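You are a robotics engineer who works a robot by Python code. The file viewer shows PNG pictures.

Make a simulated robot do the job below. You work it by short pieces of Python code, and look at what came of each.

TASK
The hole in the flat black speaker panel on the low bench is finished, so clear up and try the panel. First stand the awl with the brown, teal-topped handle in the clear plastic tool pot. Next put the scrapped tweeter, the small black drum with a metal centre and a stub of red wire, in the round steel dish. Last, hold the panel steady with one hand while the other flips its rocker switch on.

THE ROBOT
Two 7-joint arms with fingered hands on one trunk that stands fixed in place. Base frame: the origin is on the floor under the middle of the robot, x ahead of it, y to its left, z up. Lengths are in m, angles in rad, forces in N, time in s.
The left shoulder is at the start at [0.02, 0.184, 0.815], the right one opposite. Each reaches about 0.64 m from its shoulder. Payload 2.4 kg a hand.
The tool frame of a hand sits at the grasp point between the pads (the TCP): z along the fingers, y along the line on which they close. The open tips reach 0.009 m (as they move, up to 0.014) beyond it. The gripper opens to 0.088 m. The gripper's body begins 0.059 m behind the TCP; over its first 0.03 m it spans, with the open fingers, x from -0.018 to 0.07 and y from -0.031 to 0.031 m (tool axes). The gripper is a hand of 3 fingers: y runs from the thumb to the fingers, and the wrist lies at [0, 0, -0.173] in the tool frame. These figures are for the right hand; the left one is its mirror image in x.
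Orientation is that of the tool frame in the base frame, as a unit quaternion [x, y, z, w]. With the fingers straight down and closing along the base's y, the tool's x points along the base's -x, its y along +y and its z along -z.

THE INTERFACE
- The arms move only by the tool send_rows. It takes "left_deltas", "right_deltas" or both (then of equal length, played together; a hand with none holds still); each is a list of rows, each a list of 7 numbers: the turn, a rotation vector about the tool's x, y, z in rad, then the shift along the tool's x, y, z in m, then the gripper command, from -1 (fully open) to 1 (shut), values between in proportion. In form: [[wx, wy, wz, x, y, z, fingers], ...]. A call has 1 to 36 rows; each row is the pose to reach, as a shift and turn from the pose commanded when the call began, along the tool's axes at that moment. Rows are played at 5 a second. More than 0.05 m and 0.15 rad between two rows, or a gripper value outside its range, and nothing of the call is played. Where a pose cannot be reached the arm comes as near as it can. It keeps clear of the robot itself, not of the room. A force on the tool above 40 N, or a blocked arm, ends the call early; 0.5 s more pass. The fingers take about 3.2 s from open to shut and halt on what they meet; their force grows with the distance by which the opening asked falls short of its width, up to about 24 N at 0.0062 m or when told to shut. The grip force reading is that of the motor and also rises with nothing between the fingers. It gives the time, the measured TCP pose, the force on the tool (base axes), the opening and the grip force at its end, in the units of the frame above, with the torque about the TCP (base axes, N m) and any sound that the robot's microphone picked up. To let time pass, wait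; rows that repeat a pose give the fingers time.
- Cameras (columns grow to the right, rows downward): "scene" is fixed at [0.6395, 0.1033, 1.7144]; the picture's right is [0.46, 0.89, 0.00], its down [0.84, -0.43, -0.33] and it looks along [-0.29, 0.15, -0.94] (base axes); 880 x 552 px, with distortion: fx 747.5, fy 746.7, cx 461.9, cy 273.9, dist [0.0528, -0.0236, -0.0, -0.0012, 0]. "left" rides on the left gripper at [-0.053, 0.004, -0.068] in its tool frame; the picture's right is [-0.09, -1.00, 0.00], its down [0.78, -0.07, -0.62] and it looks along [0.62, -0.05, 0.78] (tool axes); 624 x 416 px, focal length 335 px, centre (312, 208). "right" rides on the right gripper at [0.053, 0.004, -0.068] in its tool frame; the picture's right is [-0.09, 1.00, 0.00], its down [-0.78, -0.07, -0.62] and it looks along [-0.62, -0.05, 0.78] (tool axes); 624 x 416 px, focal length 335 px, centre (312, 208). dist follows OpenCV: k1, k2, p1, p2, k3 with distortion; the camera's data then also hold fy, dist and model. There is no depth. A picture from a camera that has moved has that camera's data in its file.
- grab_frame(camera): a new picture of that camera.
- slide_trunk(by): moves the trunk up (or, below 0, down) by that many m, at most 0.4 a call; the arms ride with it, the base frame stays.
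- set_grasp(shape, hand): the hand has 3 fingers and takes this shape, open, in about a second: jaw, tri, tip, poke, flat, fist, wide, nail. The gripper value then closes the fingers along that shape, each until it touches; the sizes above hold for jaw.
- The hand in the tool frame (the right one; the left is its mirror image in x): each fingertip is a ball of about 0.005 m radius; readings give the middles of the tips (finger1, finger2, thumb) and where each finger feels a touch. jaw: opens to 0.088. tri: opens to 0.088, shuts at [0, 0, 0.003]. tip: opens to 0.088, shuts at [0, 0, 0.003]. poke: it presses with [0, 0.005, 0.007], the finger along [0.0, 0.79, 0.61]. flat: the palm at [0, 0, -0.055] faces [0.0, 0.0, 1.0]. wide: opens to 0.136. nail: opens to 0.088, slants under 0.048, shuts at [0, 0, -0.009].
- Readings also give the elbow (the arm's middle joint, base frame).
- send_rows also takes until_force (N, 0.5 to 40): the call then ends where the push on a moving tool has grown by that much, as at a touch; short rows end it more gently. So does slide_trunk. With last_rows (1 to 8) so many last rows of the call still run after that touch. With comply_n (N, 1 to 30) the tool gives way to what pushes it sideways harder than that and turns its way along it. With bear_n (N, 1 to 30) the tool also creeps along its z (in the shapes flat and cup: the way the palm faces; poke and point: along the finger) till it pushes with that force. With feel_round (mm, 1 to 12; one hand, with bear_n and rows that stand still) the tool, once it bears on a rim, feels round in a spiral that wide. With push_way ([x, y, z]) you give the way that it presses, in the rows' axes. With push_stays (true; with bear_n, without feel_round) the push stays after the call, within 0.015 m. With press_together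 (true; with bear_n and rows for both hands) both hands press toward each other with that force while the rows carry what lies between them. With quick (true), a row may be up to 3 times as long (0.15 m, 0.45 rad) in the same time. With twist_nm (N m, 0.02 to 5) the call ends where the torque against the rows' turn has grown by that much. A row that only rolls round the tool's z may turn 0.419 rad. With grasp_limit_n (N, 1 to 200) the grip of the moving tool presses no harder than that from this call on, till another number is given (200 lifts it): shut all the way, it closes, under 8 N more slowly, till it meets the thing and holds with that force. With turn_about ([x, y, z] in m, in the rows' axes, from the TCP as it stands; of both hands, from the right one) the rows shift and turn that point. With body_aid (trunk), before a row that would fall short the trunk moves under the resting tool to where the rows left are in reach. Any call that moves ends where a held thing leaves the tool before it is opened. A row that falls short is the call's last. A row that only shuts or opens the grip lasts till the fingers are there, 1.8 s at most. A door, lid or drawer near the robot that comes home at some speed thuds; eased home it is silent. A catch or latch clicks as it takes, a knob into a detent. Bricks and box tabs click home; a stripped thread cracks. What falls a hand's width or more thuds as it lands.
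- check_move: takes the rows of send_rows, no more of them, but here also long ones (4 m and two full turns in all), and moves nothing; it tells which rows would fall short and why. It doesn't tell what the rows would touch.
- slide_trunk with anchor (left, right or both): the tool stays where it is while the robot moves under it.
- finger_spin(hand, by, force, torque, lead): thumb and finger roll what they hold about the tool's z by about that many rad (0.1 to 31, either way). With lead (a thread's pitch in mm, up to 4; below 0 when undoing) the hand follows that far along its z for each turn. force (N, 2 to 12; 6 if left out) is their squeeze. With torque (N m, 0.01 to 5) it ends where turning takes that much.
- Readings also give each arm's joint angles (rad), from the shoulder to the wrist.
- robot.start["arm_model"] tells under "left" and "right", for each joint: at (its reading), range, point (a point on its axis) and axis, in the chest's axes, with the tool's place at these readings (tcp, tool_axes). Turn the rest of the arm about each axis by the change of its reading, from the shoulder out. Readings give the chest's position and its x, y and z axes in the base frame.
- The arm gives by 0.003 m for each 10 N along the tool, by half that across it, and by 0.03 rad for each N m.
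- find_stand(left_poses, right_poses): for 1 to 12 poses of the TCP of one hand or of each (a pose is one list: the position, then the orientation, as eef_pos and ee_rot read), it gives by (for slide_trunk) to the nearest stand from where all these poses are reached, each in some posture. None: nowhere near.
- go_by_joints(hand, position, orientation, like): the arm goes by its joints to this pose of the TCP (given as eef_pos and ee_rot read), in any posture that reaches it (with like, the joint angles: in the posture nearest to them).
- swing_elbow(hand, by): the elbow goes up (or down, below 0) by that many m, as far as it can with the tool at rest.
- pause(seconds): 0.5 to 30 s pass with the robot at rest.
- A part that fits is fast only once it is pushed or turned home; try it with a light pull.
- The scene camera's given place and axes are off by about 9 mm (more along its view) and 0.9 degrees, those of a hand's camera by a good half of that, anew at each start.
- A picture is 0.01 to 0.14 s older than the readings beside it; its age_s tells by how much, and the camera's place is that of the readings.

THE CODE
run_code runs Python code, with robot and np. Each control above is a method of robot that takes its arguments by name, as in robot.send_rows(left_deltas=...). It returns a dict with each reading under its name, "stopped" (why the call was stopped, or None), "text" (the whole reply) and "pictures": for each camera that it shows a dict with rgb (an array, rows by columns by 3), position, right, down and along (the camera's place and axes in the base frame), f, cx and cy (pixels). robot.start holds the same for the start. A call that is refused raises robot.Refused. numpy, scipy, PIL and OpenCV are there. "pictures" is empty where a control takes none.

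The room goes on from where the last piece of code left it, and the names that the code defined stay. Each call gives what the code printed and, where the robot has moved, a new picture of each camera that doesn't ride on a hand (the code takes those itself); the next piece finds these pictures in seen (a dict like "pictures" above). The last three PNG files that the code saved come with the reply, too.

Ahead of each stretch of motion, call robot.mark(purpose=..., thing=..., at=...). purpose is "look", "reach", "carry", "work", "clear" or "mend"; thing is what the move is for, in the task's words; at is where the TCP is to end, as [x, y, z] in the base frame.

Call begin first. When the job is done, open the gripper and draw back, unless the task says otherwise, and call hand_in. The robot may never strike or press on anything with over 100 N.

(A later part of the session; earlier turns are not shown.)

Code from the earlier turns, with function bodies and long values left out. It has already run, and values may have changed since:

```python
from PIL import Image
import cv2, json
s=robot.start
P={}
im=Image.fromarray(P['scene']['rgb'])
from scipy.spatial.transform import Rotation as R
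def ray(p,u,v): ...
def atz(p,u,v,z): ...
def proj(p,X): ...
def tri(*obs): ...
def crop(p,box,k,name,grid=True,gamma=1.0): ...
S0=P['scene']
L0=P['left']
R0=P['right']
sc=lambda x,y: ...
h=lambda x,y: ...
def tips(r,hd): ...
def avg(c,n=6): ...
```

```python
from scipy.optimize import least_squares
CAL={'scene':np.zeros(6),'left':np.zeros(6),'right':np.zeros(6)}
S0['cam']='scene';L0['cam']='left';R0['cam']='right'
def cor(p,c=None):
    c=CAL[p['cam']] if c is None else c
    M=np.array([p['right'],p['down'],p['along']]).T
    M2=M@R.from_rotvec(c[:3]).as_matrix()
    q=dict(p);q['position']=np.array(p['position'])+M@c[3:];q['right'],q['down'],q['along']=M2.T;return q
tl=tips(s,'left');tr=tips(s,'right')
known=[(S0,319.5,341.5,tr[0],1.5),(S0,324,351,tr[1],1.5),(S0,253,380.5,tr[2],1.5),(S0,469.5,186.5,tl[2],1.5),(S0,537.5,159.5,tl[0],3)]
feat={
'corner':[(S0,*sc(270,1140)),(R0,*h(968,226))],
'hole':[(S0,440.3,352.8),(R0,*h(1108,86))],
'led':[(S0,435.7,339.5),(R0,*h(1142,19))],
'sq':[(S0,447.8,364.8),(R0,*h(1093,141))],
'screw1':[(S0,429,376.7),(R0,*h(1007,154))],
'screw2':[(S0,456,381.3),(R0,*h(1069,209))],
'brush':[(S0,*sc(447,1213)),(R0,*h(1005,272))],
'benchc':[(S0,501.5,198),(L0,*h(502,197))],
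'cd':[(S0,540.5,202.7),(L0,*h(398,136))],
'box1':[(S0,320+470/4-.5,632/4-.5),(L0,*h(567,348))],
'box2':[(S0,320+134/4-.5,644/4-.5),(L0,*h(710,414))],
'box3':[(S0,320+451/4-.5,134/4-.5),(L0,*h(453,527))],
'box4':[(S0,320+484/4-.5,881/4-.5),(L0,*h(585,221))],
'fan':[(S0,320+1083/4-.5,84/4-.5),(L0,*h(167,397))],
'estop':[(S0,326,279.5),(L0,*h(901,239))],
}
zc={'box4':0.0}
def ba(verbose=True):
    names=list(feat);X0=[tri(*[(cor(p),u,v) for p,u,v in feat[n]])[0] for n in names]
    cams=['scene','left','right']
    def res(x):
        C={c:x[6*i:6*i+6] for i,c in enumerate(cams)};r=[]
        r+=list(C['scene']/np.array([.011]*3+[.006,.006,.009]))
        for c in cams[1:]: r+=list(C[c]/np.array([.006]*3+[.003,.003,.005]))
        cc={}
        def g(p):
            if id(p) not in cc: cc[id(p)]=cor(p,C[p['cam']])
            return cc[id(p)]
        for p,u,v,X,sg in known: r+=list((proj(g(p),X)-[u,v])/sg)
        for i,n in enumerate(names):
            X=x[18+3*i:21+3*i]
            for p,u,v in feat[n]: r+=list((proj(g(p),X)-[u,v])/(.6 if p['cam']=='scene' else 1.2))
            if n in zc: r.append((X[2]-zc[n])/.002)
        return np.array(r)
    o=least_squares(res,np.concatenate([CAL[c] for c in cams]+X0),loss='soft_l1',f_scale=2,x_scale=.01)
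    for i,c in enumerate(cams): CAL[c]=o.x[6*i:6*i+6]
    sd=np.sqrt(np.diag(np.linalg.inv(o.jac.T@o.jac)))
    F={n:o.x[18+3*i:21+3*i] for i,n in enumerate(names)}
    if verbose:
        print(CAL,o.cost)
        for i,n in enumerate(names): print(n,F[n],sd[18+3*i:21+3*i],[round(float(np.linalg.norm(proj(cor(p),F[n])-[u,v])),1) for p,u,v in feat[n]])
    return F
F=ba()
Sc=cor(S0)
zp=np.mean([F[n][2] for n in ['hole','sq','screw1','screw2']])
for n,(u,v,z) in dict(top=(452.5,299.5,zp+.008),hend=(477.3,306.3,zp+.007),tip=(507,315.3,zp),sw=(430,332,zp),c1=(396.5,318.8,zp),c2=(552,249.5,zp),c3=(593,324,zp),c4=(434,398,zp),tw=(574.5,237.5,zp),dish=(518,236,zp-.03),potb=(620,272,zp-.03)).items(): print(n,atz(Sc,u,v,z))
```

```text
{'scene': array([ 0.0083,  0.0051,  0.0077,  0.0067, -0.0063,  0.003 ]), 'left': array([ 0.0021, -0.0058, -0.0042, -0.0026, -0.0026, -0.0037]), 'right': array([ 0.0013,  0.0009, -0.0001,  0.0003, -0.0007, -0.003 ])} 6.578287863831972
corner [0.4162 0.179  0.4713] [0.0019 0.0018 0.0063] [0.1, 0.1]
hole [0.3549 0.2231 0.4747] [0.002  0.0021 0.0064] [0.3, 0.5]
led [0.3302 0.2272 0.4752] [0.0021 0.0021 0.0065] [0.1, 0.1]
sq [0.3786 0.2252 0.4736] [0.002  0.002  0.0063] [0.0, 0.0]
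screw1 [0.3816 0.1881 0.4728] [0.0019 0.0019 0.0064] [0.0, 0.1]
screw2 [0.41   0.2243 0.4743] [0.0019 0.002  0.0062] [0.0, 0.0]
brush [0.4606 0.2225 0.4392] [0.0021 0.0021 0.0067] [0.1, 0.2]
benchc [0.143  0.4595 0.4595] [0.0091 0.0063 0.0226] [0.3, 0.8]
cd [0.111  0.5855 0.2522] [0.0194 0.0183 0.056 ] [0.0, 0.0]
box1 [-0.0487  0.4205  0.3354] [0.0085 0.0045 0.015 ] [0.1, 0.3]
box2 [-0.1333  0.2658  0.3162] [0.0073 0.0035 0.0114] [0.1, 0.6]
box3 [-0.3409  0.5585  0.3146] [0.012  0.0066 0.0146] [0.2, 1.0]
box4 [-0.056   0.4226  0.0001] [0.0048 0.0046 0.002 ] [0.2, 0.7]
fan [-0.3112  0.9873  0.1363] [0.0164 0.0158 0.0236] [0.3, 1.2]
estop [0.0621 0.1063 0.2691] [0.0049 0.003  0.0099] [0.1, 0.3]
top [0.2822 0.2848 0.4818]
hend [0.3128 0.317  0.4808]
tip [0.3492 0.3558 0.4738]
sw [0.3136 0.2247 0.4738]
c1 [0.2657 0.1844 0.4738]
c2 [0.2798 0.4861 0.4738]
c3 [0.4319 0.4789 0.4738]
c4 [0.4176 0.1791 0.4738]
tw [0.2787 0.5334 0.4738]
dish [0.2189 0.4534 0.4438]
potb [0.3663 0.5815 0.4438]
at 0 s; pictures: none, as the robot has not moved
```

```python
for z in [.50,.52,.53,.54,.55,.56]:
    c=atz(Sc,629.7,255.7,z);a=atz(Sc,603,253,z);b=atz(Sc,656.5,258,z)
    print(z,c,np.linalg.norm(a-b),proj(Sc,[c[0],c[1],.438]))
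AM=s['arm_model']
def fk(hd,q,chest=(0,0,.8143),full=False):
    m=AM[hd];Rm=np.eye(3);t=np.zeros(3);pts=[]
    for i in range(7):
        p=np.array(m['point'][i]);ax=np.array(m['axis'][i]);ax/=np.linalg.norm(ax)
        pts.append(Rm@p+t+chest)
        Ri=R.from_rotvec(ax*(q[i]-m['at'][i])).as_matrix()
        t=t+Rm@(p-Ri@p);Rm=Rm@Ri
    pos=Rm@np.array(m['tcp'])+t+chest;rot=R.from_matrix(Rm@np.array(m['tool_axes']).T)
    return (pos,rot,pts) if full else (pos,rot)
def ik(hd,pos,rot,q0,chest=(0,0,.8143)):
    lo,hi=np.array(AM[hd]['range']).T;q0=np.clip(q0,lo+1e-3,hi-1e-3)
    def r(q):
        p,ro=fk(hd,q,chest);return np.r_[(p-pos)*10,(ro*rot.inv()).as_rotvec(),.01*(q-q0)]
    o=least_squares(r,q0,bounds=(lo,hi));return o.x,np.linalg.norm(o.fun[:3])/10,np.linalg.norm(o.fun[3:6])
def frame(z,x=None,y=None):
    z=np.array(z,float);z/=np.linalg.norm(z)
    if x is not None:
        x=np.array(x,float);x-=z*(x@z);x/=np.linalg.norm(x);y=np.cross(z,x)
    else:
        y=np.array(y,float);y-=z*(y@z);y/=np.linalg.norm(y);x=np.cross(y,z)
    return R.from_matrix(np.array([x,y,z]).T)
def hv(az): return np.array([np.cos(np.radians(az)),np.sin(np.radians(az)),0])
UP=np.array([0,0,1.])
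def tilt(az,t): return hv(az)*np.sin(np.radians(t))-UP*np.cos(np.radians(t))
ST=dict(s)
def upd(r):
    for k,v in r.items():
        if k!='pictures': ST[k]=v
    return r
def pose(hd): return np.array(ST[hd+'_eef_pos']),R.from_quat(ST[hd+'_ee_rot'])
def torows(hd,poses,grips,base=None):
    p0,r0=pose(hd) if base is None else base
    if np.isscalar(grips): grips=[grips]*len(poses)
    return [[float(v) for v in np.r_[(r0.inv()*r).as_rotvec(),r0.inv().apply(p-p0),g]] for (p,r),g in zip(poses,grips)]
def ease(n,k=3):
    w=np.minimum(np.minimum(np.arange(1,n+1),np.arange(n,0,-1)),k).astype(float);return np.cumsum(w)/w.sum()
def path(a,b,via=None,dp=.035,dr=.135,rotf=None,nmin=2):
    (p0,r0),(p1,r1)=a,b;rv=(r0.inv()*r1).as_rotvec()
    cp=[p0]+([] if via is None else [np.array(v) for v in via])+[np.array(p1)]
    def bez(t):
        c=list(cp)
        while len(c)>1: c=[c[i]*(1-t)+c[i+1]*t for i in range(len(c)-1)]
        return c[0]
    for n in range(nmin,80):
        ps=[(bez(t),r0*R.from_rotvec(rv*t) if rotf is None else rotf(t)) for t in ease(n)]
        al=[a]+ps
        if all(np.linalg.norm(al[i+1][0]-al[i][0])<=dp and (al[i][1].inv()*al[i+1][1]).magnitude()<=dr for i in range(n)): return ps
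def shot(c):
    p=robot.grab_frame(camera=c)['pictures'][c];p['cam']=c;return p
def show(r,hd):
    print('stopped:',r['stopped'],'t',r.get('time_s'))
    for k in r:
        if k.startswith(hd) or k in('chest position',) or 'sound' in k: print(' ',k,r[k])
gw=lambda w:1-2*w/.088
AZ=46.7
R1=frame(tilt(AZ,5),x=hv(AZ))
p1=np.array([.283,.325,.66])
ps=path(pose('left'),(p1,R1),via=[[.275,.37,.76]])
q=np.array(ST['left_joint angles'])
for p,r in ps:
    q,e1,e2=ik('left',p,r,q);print(p,q,round(e1,4),round(e2,3),fk('left',q,full=True)[2][3])
print(robot.check_move(left_deltas=torows('left',ps,-1))['text'])
```

```text
0.5 [0.3604 0.5915 0.5   ] 0.09237385556279935 [622.3841 268.0056]
0.52 [0.365  0.5836 0.52  ] 0.09085153644556264 [620.0075 271.9972]
0.53 [0.3673 0.5797 0.53  ] 0.09009037688694439 [618.8161 273.9986]
0.54 [0.3695 0.5757 0.54  ] 0.08932921732832608 [617.6226 276.0037]
0.55 [0.3718 0.5718 0.55  ] 0.08856805776970778 [616.4271 278.0126]
0.56 [0.3741 0.5679 0.56  ] 0.08780689821108946 [615.2294 280.0253]
[0.2481 0.384  0.8118] [ 2.7964  0.0286 -0.8865  1.6717  0.2624 -1.2342  0.581 ] 0.0 0.0 [0.116  0.2113 1.0334]
[0.2501 0.3828 0.8077] [ 2.8026  0.0388 -0.8605  1.6818  0.2421 -1.2117  0.5204] 0.0 0.0 [0.115  0.2133 1.0336]
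[0.2531 0.3809 0.8013] [ 2.8118  0.0548 -0.8217  1.6985  0.2105 -1.1768  0.4305] 0.0 0.0 [0.1136 0.2164 1.0338]
[0.2558 0.3788 0.7946] [ 2.8204  0.0718 -0.7833  1.7167  0.1777 -1.1407  0.342 ] 0.0 0.0 [0.1122 0.2198 1.0338]
[0.2585 0.3765 0.7876] [ 2.8282  0.0899 -0.7454  1.7364  0.1436 -1.1034  0.2547] 0.0 0.0 [0.111  0.2233 1.0337]
[0.2611 0.3741 0.7803] [ 2.8352  0.1091 -0.7082  1.7573  0.108  -1.0652  0.169 ] 0.0 0.0 [0.1098 0.2272 1.0335]
[0.2635 0.3714 0.7728] [ 2.841   0.1295 -0.6717  1.7793  0.071  -1.026   0.0848] 0.0 0.0 [0.1089 0.2312 1.033 ]
[0.2658 0.3686 0.765 ] [ 2.8454  0.1509 -0.636   1.8021  0.0324 -0.9862  0.0021] 0.0 0.0 [0.1082 0.2355 1.0324]
[0.268  0.3656 0.7569] [ 2.8481  0.1734 -0.6013  1.8256 -0.0077 -0.9457 -0.0788] 0.0 0.0 [0.1078 0.24   1.0314]
[0.27   0.3624 0.7484] [ 2.8488  0.1967 -0.5677  1.8496 -0.0495 -0.9048 -0.1581] 0.0 0.0 [0.1078 0.2447 1.0302]
[0.272  0.359  0.7398] [ 2.8473  0.2208 -0.5352  1.8738 -0.093  -0.8635 -0.2357] 0.0 0.0 [0.1081 0.2496 1.0286]
[0.2738 0.3554 0.7308] [ 2.8432  0.2453 -0.5039  1.898  -0.138  -0.822  -0.3117] 0.0 0.0 [0.109  0.2545 1.0267]
[0.2755 0.3516 0.7215] [ 2.8362  0.2699 -0.4737  1.9219 -0.1848 -0.7803 -0.3859] 0.0 0.0 [0.1103 0.2595 1.0244]
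[0.277  0.3476 0.712 ] [ 2.826   0.2945 -0.4447  1.9453 -0.2331 -0.7385 -0.4585] 0.0 0.0 [0.1122 0.2644 1.0217]
[0.2785 0.3435 0.7022] [ 2.8123  0.3185 -0.4168  1.968  -0.283  -0.6965 -0.5295] 0.0 0.0 [0.1148 0.2692 1.0186]
[0.2798 0.3392 0.6921] [ 2.7949  0.3417 -0.3899  1.9897 -0.3345 -0.6545 -0.5988] 0.0 0.0 [0.118  0.2737 1.0152]
[0.281  0.3346 0.6817] [ 2.7734  0.3636 -0.364   2.0101 -0.3874 -0.6122 -0.6665] 0.0 0.0 [0.1218 0.278  1.0112]
[0.282  0.3299 0.671 ] [ 2.7476  0.3836 -0.3388  2.029  -0.4417 -0.5697 -0.7325] 0.0 0.0 [0.1264 0.2818 1.0069]
[0.2827 0.3267 0.6637] [ 2.7279  0.3956 -0.3224  2.0405 -0.4786 -0.5412 -0.7756] 0.0 0.0 [0.1299 0.284  1.0038]
[0.283 0.325 0.66 ] [ 2.7173  0.4012 -0.3144  2.046  -0.4972 -0.5269 -0.7968] 0.0 0.0 [0.1318 0.285  1.0021]
every row is in reach
left fingertips at the last pose, as now bent (base frame): [[0.313, 0.285, 0.656], [0.324, 0.297, 0.657], [0.247, 0.359, 0.657]]
at 0 s; pictures: scene
```

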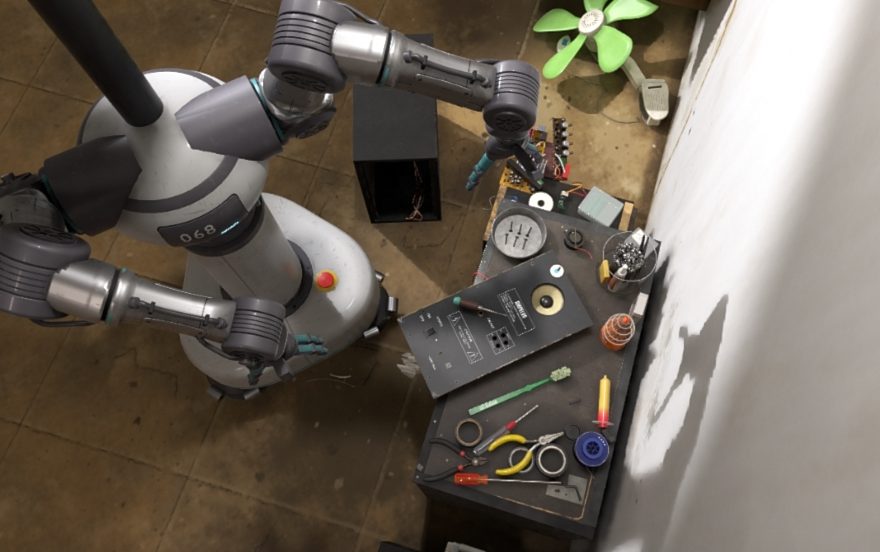

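```python
p1=np.array([.283,.335,.655])
robot.mark(purpose='reach',thing='awl',at=[.295,.298,.483])
ps=path(pose('left'),(p1,R1),via=[[.275,.37,.76]])
r=upd(robot.send_rows(left_deltas=torows('left',ps,-1)));show(r,'left')
L1=shot('left')
crop(L1,(0,0,624,416),2,'a.png')
print(proj(cor(L1),[.365,.584,.5]))
u,v=proj(cor(L1),[.365,.584,.49]).astype(int)
crop(L1,(u-80,v-75,u+80,v+75),8,'b.png',gamma=.8)
```

```text
stopped: None t 4.4
  left_eef_pos [0.2838, 0.3336, 0.6543]
  left_ee_rot [0.918, 0.394, 0.042, -0.017]
  left_force [-0.5, -0.1, 0.0]
  left_torque [-0.02, 0.01, 0.01]
  left_grip_width 0.0881
  left_grip_force 0.0
  left_shape jaw
  left_fingertips [[-0.0076, 0.0491, 0.0029], [0.0092, 0.0492, 0.003], [-0.0003, -0.0502, 0.0023]]
  left_joint angles [2.688, 0.4, -0.347, 2.025, -0.438, -0.503, -0.88]
  left_elbow [0.1369, 0.2852, 1.0008]
  left joints allow a turn about the tool's z of [2.793, -5.236]
  chest position [0.0005, -0.0006, 0.8141]
[400.779  276.8513]
at 4 s; pictures: scene, a.png, b.png
```

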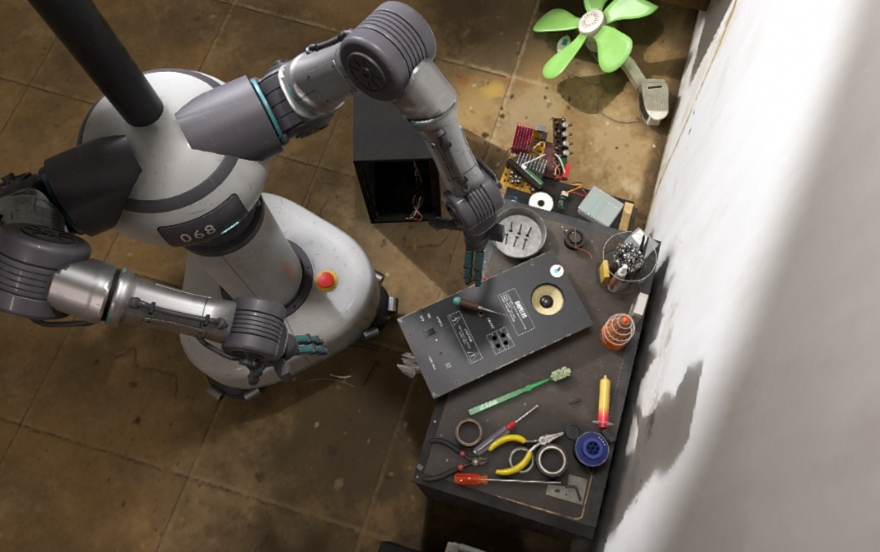

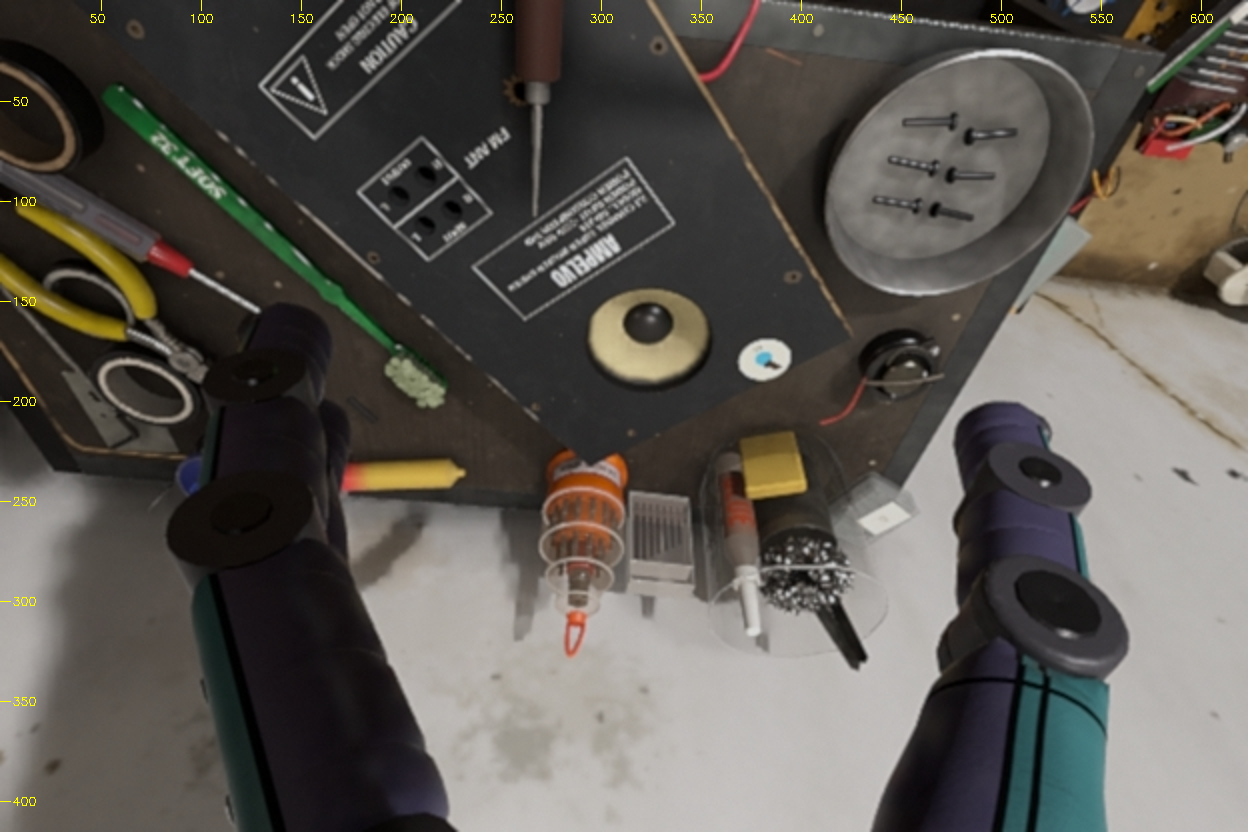

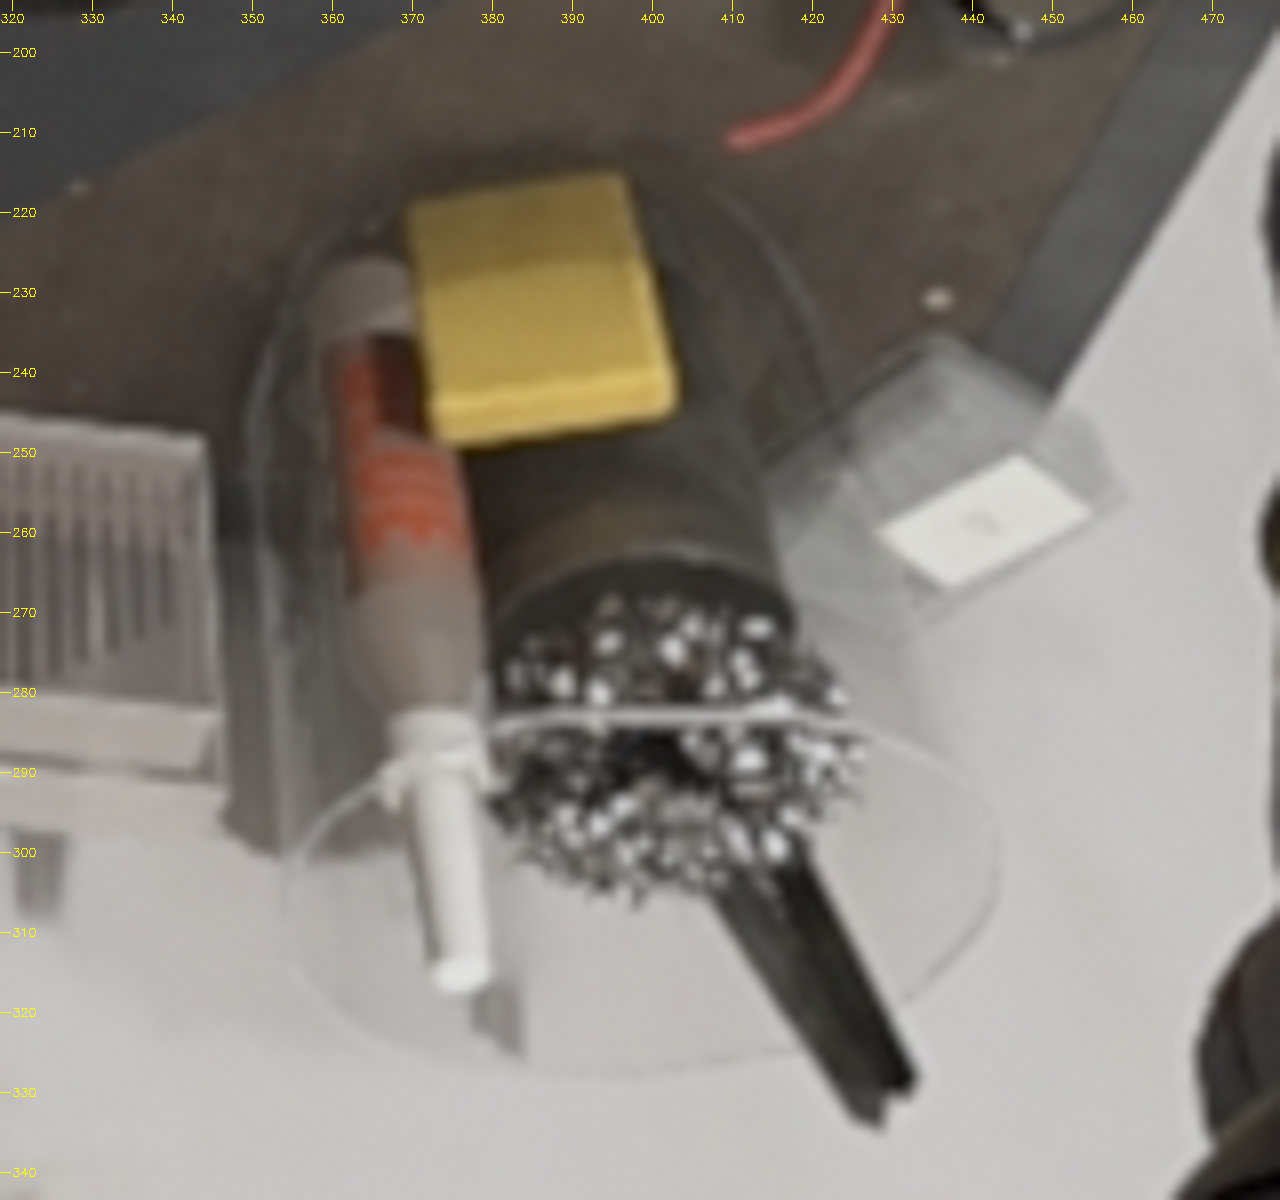

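```python
crop(L1,(170,0,350,170),8,'a.png',gamma=.7)
crop(L1,(360,120,490,230),10,'b.png',gamma=.7)
crop(S0,(480,195,610,345),9,'c.png',gamma=.8)
```

```text
at 4 s; pictures: a.png, b.png, c.png
```

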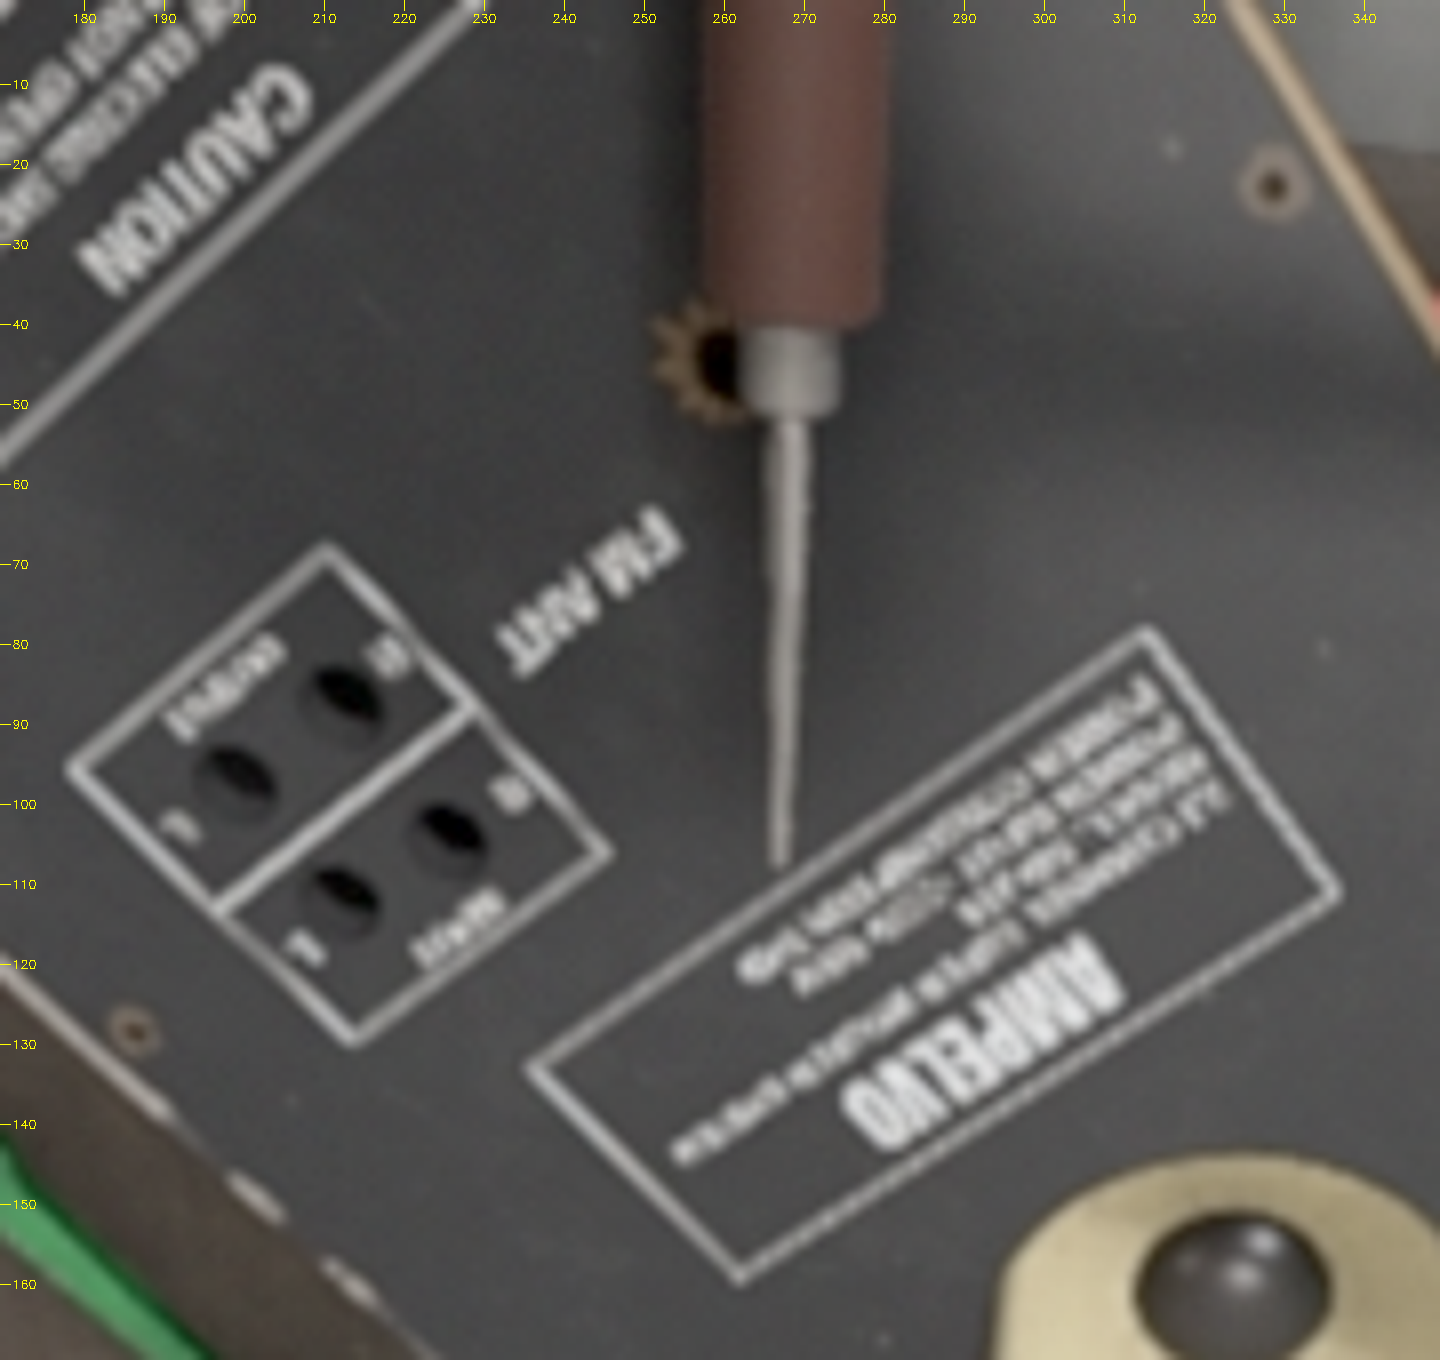

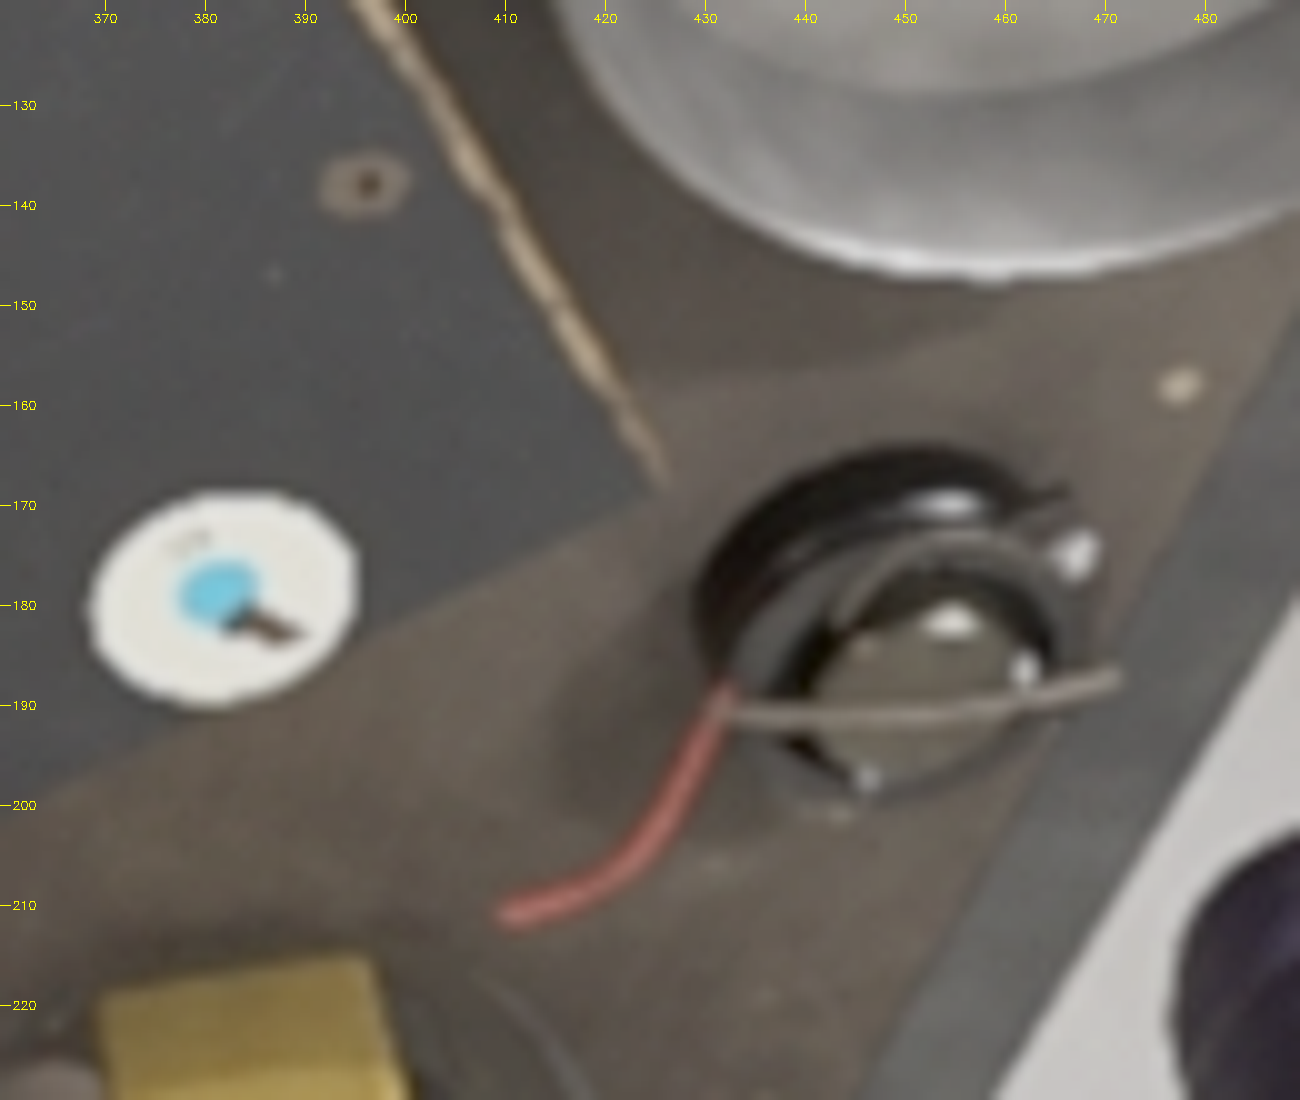

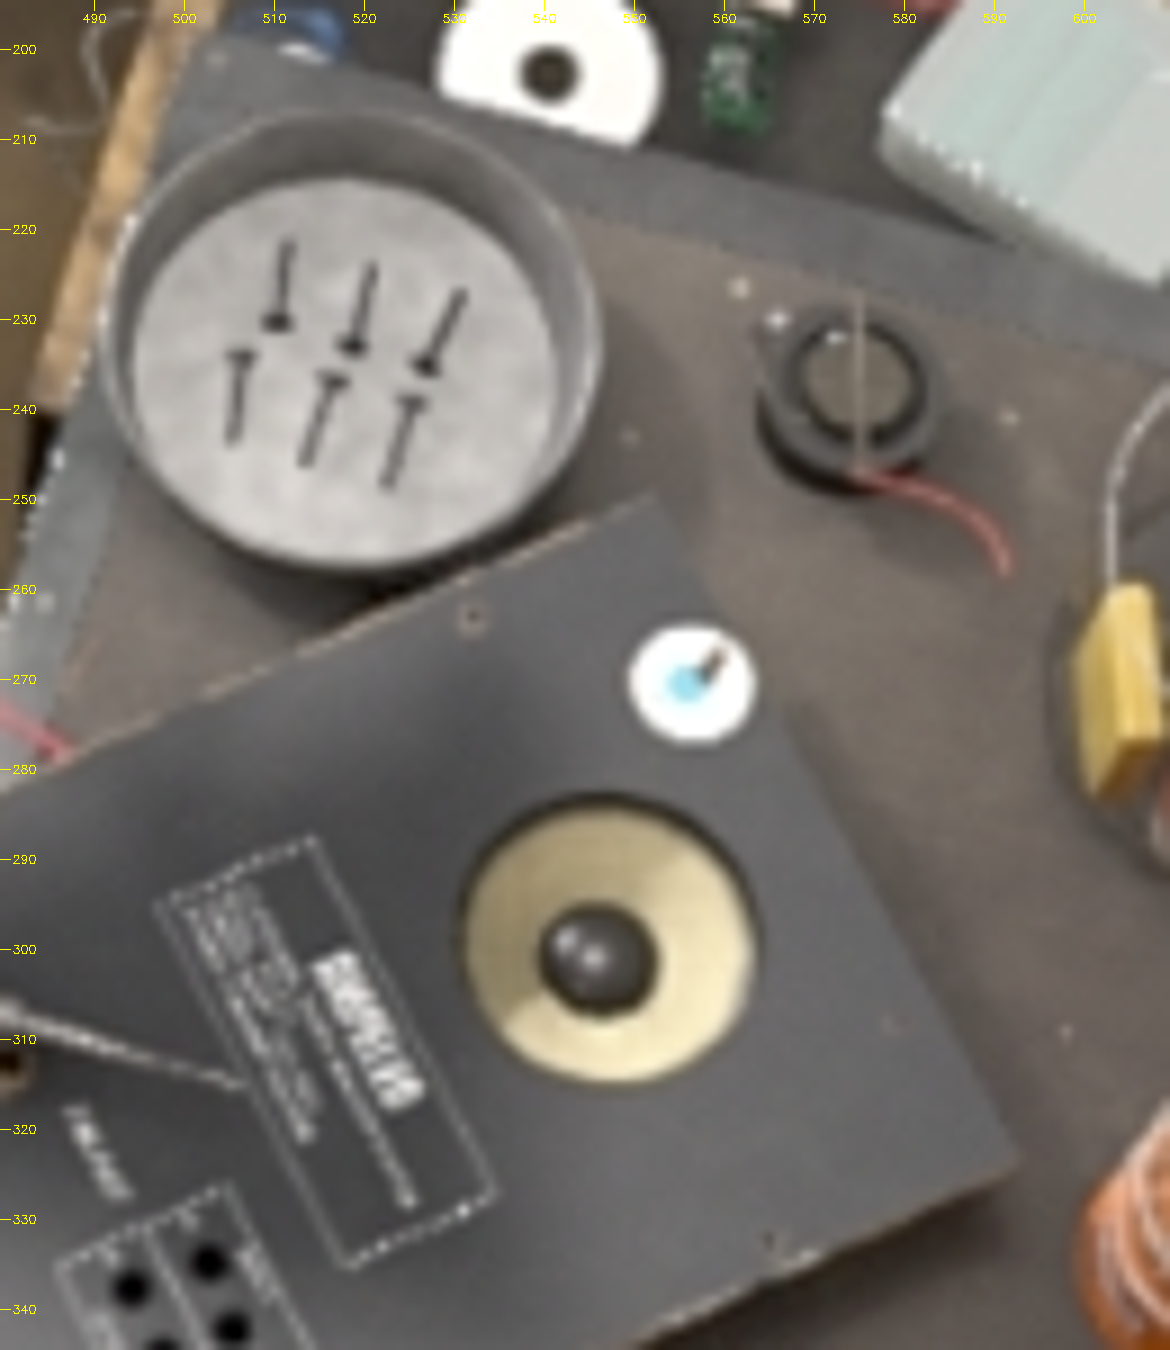

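```python
feat.update({
'io1':[(S0,485.8,335.3),(L1,210.2,68.2)],
'io2':[(S0,504.6,326.3),(L1,245.3,106)],
'io3':[(S0,514.3,345),(L1,213.5,129.7)],
'io4':[(S0,495.4,354.3),(L1,178.7,95.3)],
'lb1':[(S0,496.9,295.3),(L1,312.7,78.3)],
'lb2':[(S0,514.3,287.6),(L1,336.5,111)],
'lb3':[(S0,534.6,327.2),(L1,262,159.4)],
'lb4':[(S0,518,335.5),(L1,236,133)],
'ca1':[(S0,470.3,363.6),(L1,*h(260,85)),(R0,*h(1159,168))],
'ca2':[(S0,482.4,358),(L1,*h(314,138)),(R0,*h(1205,169))],
'sticker':[(S0,556.4,270.4),(L1,381.8,179.3)],
'scr3':[(S0,532,263.2),(L1,395.8,137.9)],
'scr4':[(S0,477.2,286),(L1,328.6,22.6)],
'scr5':[(S0,511.6,357.6),(L1,186.2,128.4)],
'dot1':[(S0,561.7,226.4),(L1,477.5,158.1),(L0,*h(372,7))],
'dot2':[(S0,591.6,240.8),(L1,435.6,230.8)],
'dot3':[(S0,598,309.1),(L1,328.2,216.9)],
'awltip':[(S0,507,315.3),(L1,266.8,107.7)],
'ferr':[(S0,479.6,306.8),(L1,268.3,45)],
'twc':[(S0,574.9,236.8),(L1,451.5,188.3)],
'twwire':[(S0,591.3,258.3),(L1,409.5,211)],
'twtab':[(S0,565.9,230),(L1,467,174.9)],
'glue':[(S0,624.6,265.7),(L1,376.2,315)],
'twz1':[(S0,643.5,234.5),(L1,431.5,329)],
'twz2':[(S0,647.7,236.7),(L1,427,333.8)],
'yb1':[(S0,605,259.7),(L1,402.5,242)],
'yb2':[(S0,607,277),(L1,373.5,246.5)],
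'wool':[(S0,628.5,256.5),(L1,402,286)],
})
feat['screw2'].append((L1,*h(136,29)))
feat['benchc'].append((L1,*h(1171,48)))
F=ba();Sc=cor(S0);L1c=cor(L1)
def fitcirc(obs,x0):
    def r(x):
        return np.array([(np.linalg.norm(atz(cor(p),u,v,x[2])[:2]-x[:2])-x[3]) for p,u,v in obs])
    o=least_squares(r,x0);return o.x,o.fun
potobs=[(S0,603,253),(S0,656.6,258),(S0,628,231.1),(S0,631,280.3),(S0,610,237.8),(S0,650,273.5),(S0,613,275),(L1,400,283),(L1,365,291.3),(L1,353.8,306),(L1,395,328),(L1,443.3,301),(L1,430,319.7),(L1,365,322),(L1,432,287.5)]
print('pot rim',fitcirc(potobs,[.365,.584,.52,.045]))
print('pot bot',fitcirc([(S0,596,272),(S0,621,294),(S0,602,286.5),(S0,635,289),(S0,610,250),(L1,350,246),(L1,358,229),(L1,412,220),(L1,420,234)],[.365,.584,.44,.04]))
dishobs=[(S0,491,231),(S0,546,232),(S0,518,206.8),(S0,519,257.5),(L1,458,146.5),(L1,430,139),(L1,*h(1092,135)),(L1,*h(1000,50)),(L1,*h(826,205))]
print('dish rim',fitcirc(dishobs,[.22,.45,.46,.05]))
print('dish floor',fitcirc([(S0,494.5,236),(S0,541.5,237),(S0,518,214.5),(L1,452,129),(L1,*h(1050,130)),(L1,*h(1030,78))],[.22,.45,.44,.045]))
```

```text
{'scene': array([ 0.0112,  0.0025,  0.01  ,  0.0095, -0.0029,  0.0038]), 'left': array([-0.0017, -0.0058, -0.0047, -0.0023, -0.0023, -0.0066]), 'right': array([ 0.001 ,  0.0009,  0.0002,  0.0003, -0.0003, -0.0036])} 12.776940849750467
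corner [0.4157 0.1784 0.4733] [0.0013 0.0013 0.0039] [0.1, 0.2]
hole [0.3546 0.2224 0.4767] [0.0012 0.0013 0.0039] [0.3, 0.5]
led [0.33   0.2265 0.4772] [0.0012 0.0013 0.004 ] [0.0, 0.0]
sq [0.3782 0.2245 0.4756] [0.0012 0.0013 0.0039] [0.0, 0.0]
screw1 [0.3812 0.1875 0.4748] [0.0012 0.0013 0.004 ] [0.0, 0.1]
screw2 [0.4098 0.224  0.4758] [0.0012 0.0009 0.0033] [0.3, 0.1, 0.4]
brush [0.46   0.2216 0.4415] [0.0014 0.0014 0.0042] [0.1, 0.3]
benchc [0.1326 0.4641 0.4394] [0.0019 0.0023 0.0057] [1.3, 0.8, 1.4]
cd [0.1042 0.5902 0.2368] [0.0188 0.0177 0.0548] [0.1, 0.4]
box1 [-0.0484  0.4197  0.3393] [0.0073 0.0031 0.0137] [0.2, 0.6]
box2 [-0.1328  0.2654  0.3209] [0.0056 0.0022 0.0096] [0.1, 0.4]
box3 [-0.3366  0.5563  0.3238] [0.0095 0.0049 0.0123] [0.2, 0.7]
box4 [-0.0589  0.4221  0.0001] [0.0035 0.0027 0.002 ] [0.2, 0.7]
fan [-0.3043  0.9795  0.1507] [0.0131 0.0125 0.0201] [0.2, 1.0]
estop [0.0613 0.1059 0.2725] [0.0032 0.0021 0.0079] [0.1, 0.2]
io1 [0.3634 0.3055 0.4763] [0.0012 0.001  0.0037] [0.1, 0.1]
io2 [0.3646 0.3416 0.4768] [0.0012 0.0012 0.0038] [0.1, 0.2]
io3 [0.401  0.3401 0.4764] [0.0013 0.0012 0.0037] [0.1, 0.1]
io4 [0.3998 0.3041 0.4747] [0.0012 0.0011 0.0036] [0.0, 0.0]
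lb1 [0.3094 0.3572 0.4769] [0.0011 0.0013 0.0042] [0.2, 0.4]
lb2 [0.3111 0.3904 0.4755] [0.0011 0.0015 0.0042] [0.2, 0.3]
lb3 [0.3901 0.3861 0.4769] [0.0013 0.0013 0.0038] [0.1, 0.2]
lb4 [0.3892 0.3541 0.4753] [0.0013 0.0012 0.0038] [0.1, 0.2]
ca1 [0.3937 0.2592 0.4754] [0.0011 0.0009 0.0033] [0.3, 0.1, 0.6]
ca2 [0.3954 0.2815 0.4748] [0.0011 0.001  0.0033] [0.2, 0.1, 0.5]
sticker [0.3181 0.4715 0.4765] [0.0013 0.0018 0.0042] [0.0, 0.0]
scr3 [0.2862 0.4404 0.4763] [0.0012 0.0018 0.0043] [0.0, 0.0]
scr4 [0.2781 0.335  0.4761] [0.001  0.0013 0.0046] [0.1, 0.2]
scr5 [0.418  0.3252 0.4764] [0.0013 0.0011 0.0036] [0.0, 0.0]
dot1 [0.239  0.5339 0.442 ] [0.0013 0.0021 0.0049] [0.1, 0.4, 0.3]
dot2 [0.304  0.5491 0.4932] [0.0015 0.0021 0.0042] [0.3, 0.6]
dot3 [0.407  0.5092 0.4421] [0.0016 0.0019 0.0044] [0.1, 0.4]
awltip [0.3505 0.3529 0.4807] [0.0012 0.0013 0.0039] [0.6, 0.9]
ferr [0.3162 0.3188 0.4859] [0.0011 0.0011 0.004 ] [0.0, 0.1]
twc [0.2735 0.5389 0.4592] [0.0014 0.0022 0.0046] [0.1, 0.3]
twwire [0.3226 0.544  0.4571] [0.0015 0.0021 0.0045] [0.1, 0.3]
twtab [0.2546 0.531  0.46  ] [0.0014 0.0022 0.0047] [0.2, 0.3]
glue [0.3843 0.5516 0.5567] [0.0016 0.0019 0.0036] [0.1, 0.3]
twz1 [0.3527 0.608  0.5581] [0.0017 0.0022 0.0038] [0.2, 0.5]
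twz2 [0.3597 0.6113 0.5599] [0.0017 0.0022 0.0038] [0.2, 0.4]
yb1 [0.3426 0.5549 0.4835] [0.0015 0.0021 0.0042] [0.0, 0.0]
yb2 [0.3715 0.5412 0.4837] [0.0016 0.002  0.0041] [0.3, 0.7]
wool [0.3643 0.5817 0.5162] [0.0016 0.0021 0.004 ] [0.1, 0.1]
pot rim (array([0.3701, 0.5735, 0.5433, 0.0446]), array([-0.0003,  0.0002, -0.0002, -0.0006, -0.0002,  0.0001,  0.0013, -0.0013,  0.0014,  0.0001, -0.0003, -0.    ,  0.0012, -0.0013, -0.0001]))
pot bot (array([0.368 , 0.5729, 0.4578, 0.042 ]), array([-0.0019, -0.001 , -0.0007, -0.0006,  0.0022,  0.0021,  0.0007,  0.002 , -0.0028]))
dish rim (array([0.218 , 0.4526, 0.4628, 0.0498]), array([ 0.    , -0.    ,  0.0001,  0.    , -0.0001,  0.0001, -0.0001,  0.    , -0.0001]))
dish floor (array([0.2181, 0.4531, 0.4433, 0.0431]), array([ 0.0001,  0.0001,  0.0001, -0.0001,  0.0001, -0.0003]))
at 4 s; pictures: none, as the robot has not moved
```

```python
del feat['dot2'];F=ba(False);print(CAL);Sc=cor(S0);L1c=cor(L1)
zp=np.mean([F[n][2] for n in ['io1','io2','io3','io4','lb1','lb2','lb3','lb4','ca1','ca2','scr3','scr4']]);print('zp',zp)
za=zp+.008
for t in tips(ST,'left'): print(proj(L1,t),proj(L1c,t))
print('top',atz(Sc,452.4,299.3,za),'hend',atz(Sc,477.3,306.3,za),'tip',atz(Sc,507,315.3,za))
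print(atz(L1c,269,2,za),atz(L1c,268.3,45,za),atz(L1c,266.8,107.7,za),np.linalg.norm(atz(L1c,257,2,za)-atz(L1c,281,2,za)),np.linalg.norm(atz(L1c,257.3,35,za)-atz(L1c,279.7,35,za)))
top=atz(Sc,452.4,299.3,za);tip=atz(L1c,266.8,107.7,za);d=(tip-top);print(np.linalg.norm(d),np.degrees(np.arctan2(d[1],d[0])))
AZ=np.degrees(np.arctan2(d[1],d[0]));TH=57
Rg=frame(tilt(AZ,90-TH),x=hv(AZ))
pg=top+hv(AZ)*.016+UP*.0018-Rg.apply([0,0,.003]);print(pg)
q=np.array(ST['left_joint angles'])
Rp=frame(tilt(45,TH),x=-hv(45))
for p,ro in [(pg+UP*.05,Rg),(pg,Rg),(pg+UP*.12,Rg*R.from_rotvec([0,0,-1])),(np.array([.35,.45,.66]),Rg*R.from_rotvec([0,0,-2])),(np.array([.396,.583,.66]),Rp),(np.array([.396,.583,.55]),Rp)]:
    q,e1,e2=ik('left',p,ro,q);print(p,q,round(e1,4),round(e2,3),fk('left',q,full=True)[2][3])
ppre=pg+UP*.04-hv(AZ)*.012
ps=path(pose('left'),(ppre,Rg),dp=.025,dr=.09)
print(len(ps),robot.check_move(left_deltas=torows('left',ps+[(pg,Rg)],-1))['text'])
```

```text
{'scene': array([ 0.0112,  0.0025,  0.0099,  0.0094, -0.0029,  0.0039]), 'left': array([-0.0017, -0.0059, -0.0047, -0.0023, -0.0023, -0.0066]), 'right': array([ 0.001 ,  0.0009,  0.0002,  0.0003, -0.0003, -0.0036])}
zp 0.47597879181965835
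[116.9115 160.7314] [142.4922 171.5814]
[133.2337 213.0741] [155.0763 219.1292]
[494.1886 211.5065] [492.2976 219.3873]
top [0.2817 0.2841 0.484 ] hend [0.313 0.316 0.484] tip [0.3511 0.3532 0.484 ]
[0.299  0.3012 0.484 ] [0.3168 0.3192 0.484 ] [0.3491 0.3512 0.484 ] 0.01488717221134253 0.014770909365524016
0.095116695516289 44.903476646090695
[0.2919 0.2942 0.4883]
[0.2919 0.2942 0.5383] [ 2.005  -0.1674 -0.3049  2.2438  0.1467  0.6105 -0.8357] 0.0 0.0 [0.2455 0.1521 0.8917]
[0.2919 0.2942 0.4883] [ 1.7872 -0.1558 -0.2981  2.0876  0.2083  0.6634 -0.8287] 0.0 0.0 [0.2571 0.1547 0.8412]
[0.2919 0.2942 0.6083] [ 2.4017  0.0671 -0.1895  2.3884  0.5022  0.5226 -0.4571] 0.0 0.0 [0.1994 0.2052 0.9733]
[0.35 0.45 0.66] [ 2.4449  0.3383 -0.5728  1.7811  0.7674 -0.0529 -0.1472] 0.0 0.0 [0.1784 0.2769 0.9699]
[0.396 0.583 0.66 ] [ 2.2801  1.0199 -0.0519  1.216   0.6669  0.3087  0.4026] 0.0 0.0 [0.1309 0.3887 0.8756]
[0.396 0.583 0.55 ] [1.5352 1.0266 0.4909 0.8935 0.1924 0.2989 0.8695] 0.0 0.0 [0.1533 0.3824 0.7867]
8 every row is in reach
left fingertips at the last pose, as now bent (base frame): [[0.321, 0.257, 0.482], [0.331, 0.266, 0.49], [0.256, 0.332, 0.486]]
at 4 s; pictures: scene
```

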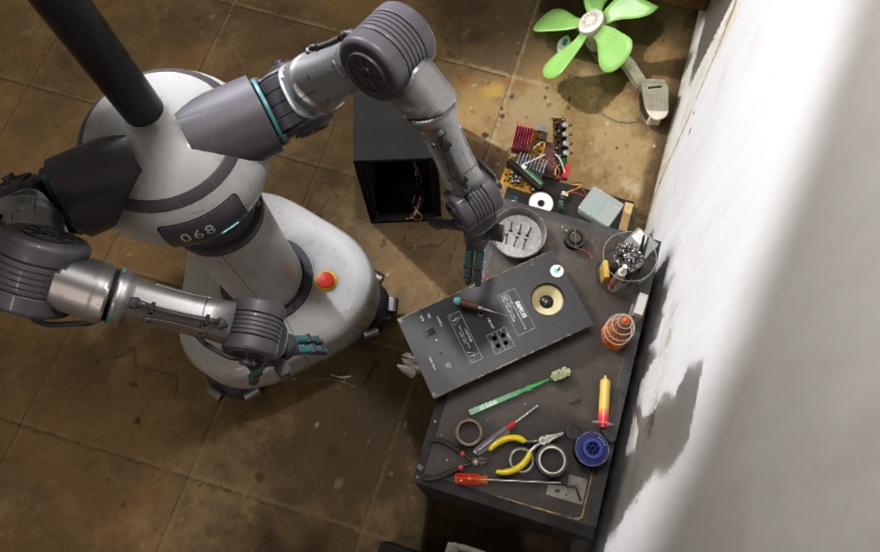

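```python
ppre=pg+UP*.036-hv(AZ)*.008
ps=path(pose('left'),(ppre,Rg),dp=.022,dr=.08)
g=list(np.linspace(-1,gw(.032),len(ps)+1)[1:])
r=upd(robot.send_rows(left_deltas=torows('left',ps,g)));show(r,'left')
L2=shot('left');T2=tips(ST,'left')
crop(L2,(0,0,624,416),2,'a.png',gamma=.8)
for t in T2: print(t,proj(cor(L2),t))
for n in ['io1','io2','io3','io4','lb1','lb2','lb3','lb4','scr4','scr3','sticker','awltip','ferr']: print(n,proj(cor(L2),F[n]))
```

```text
stopped: None t 6.7
  left_eef_pos [0.2831, 0.2904, 0.5251]
  left_ee_rot [0.886, 0.368, 0.26, -0.111]
  left_force [0.1, 0.7, -0.1]
  left_torque [-0.01, 0.01, -0.01]
  left_grip_width 0.0305
  left_grip_force 0.0
  left_shape jaw
  left_fingertips [[-0.0084, 0.0207, 0.0028], [0.0081, 0.0207, 0.0024], [0.0, -0.0189, 0.0016]]
  left_joint angles [1.918, -0.253, -0.337, 2.238, 0.113, 0.641, -0.696]
  left_elbow [0.2477, 0.1321, 0.8699]
  left joints allow a turn about the tool's z of [2.618, -5.585]
  chest position [0.0005, -0.0006, 0.8145]
[0.2939 0.2719 0.5181] [250.5054 174.4833]
[0.3035 0.2816 0.5274] [251.9039 221.9987]
[0.2703 0.3043 0.5239] [390.1015 211.9904]
io1 [223.6576 154.8308]
io2 [273.98   179.7099]
io3 [234.126  191.2283]
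io4 [184.6574 168.9253]
lb1 [369.1952 165.3386]
lb2 [396.641  184.1922]
lb3 [294.8841 208.0748]
lb4 [262.494 192.498]
scr4 [406.1878 124.4776]
scr3 [468.5731 201.6422]
sticker [438.2967 221.0735]
awltip [304.2324 186.7494]
ferr [309.406  156.3624]
at 7 s; pictures: scene, a.png
```

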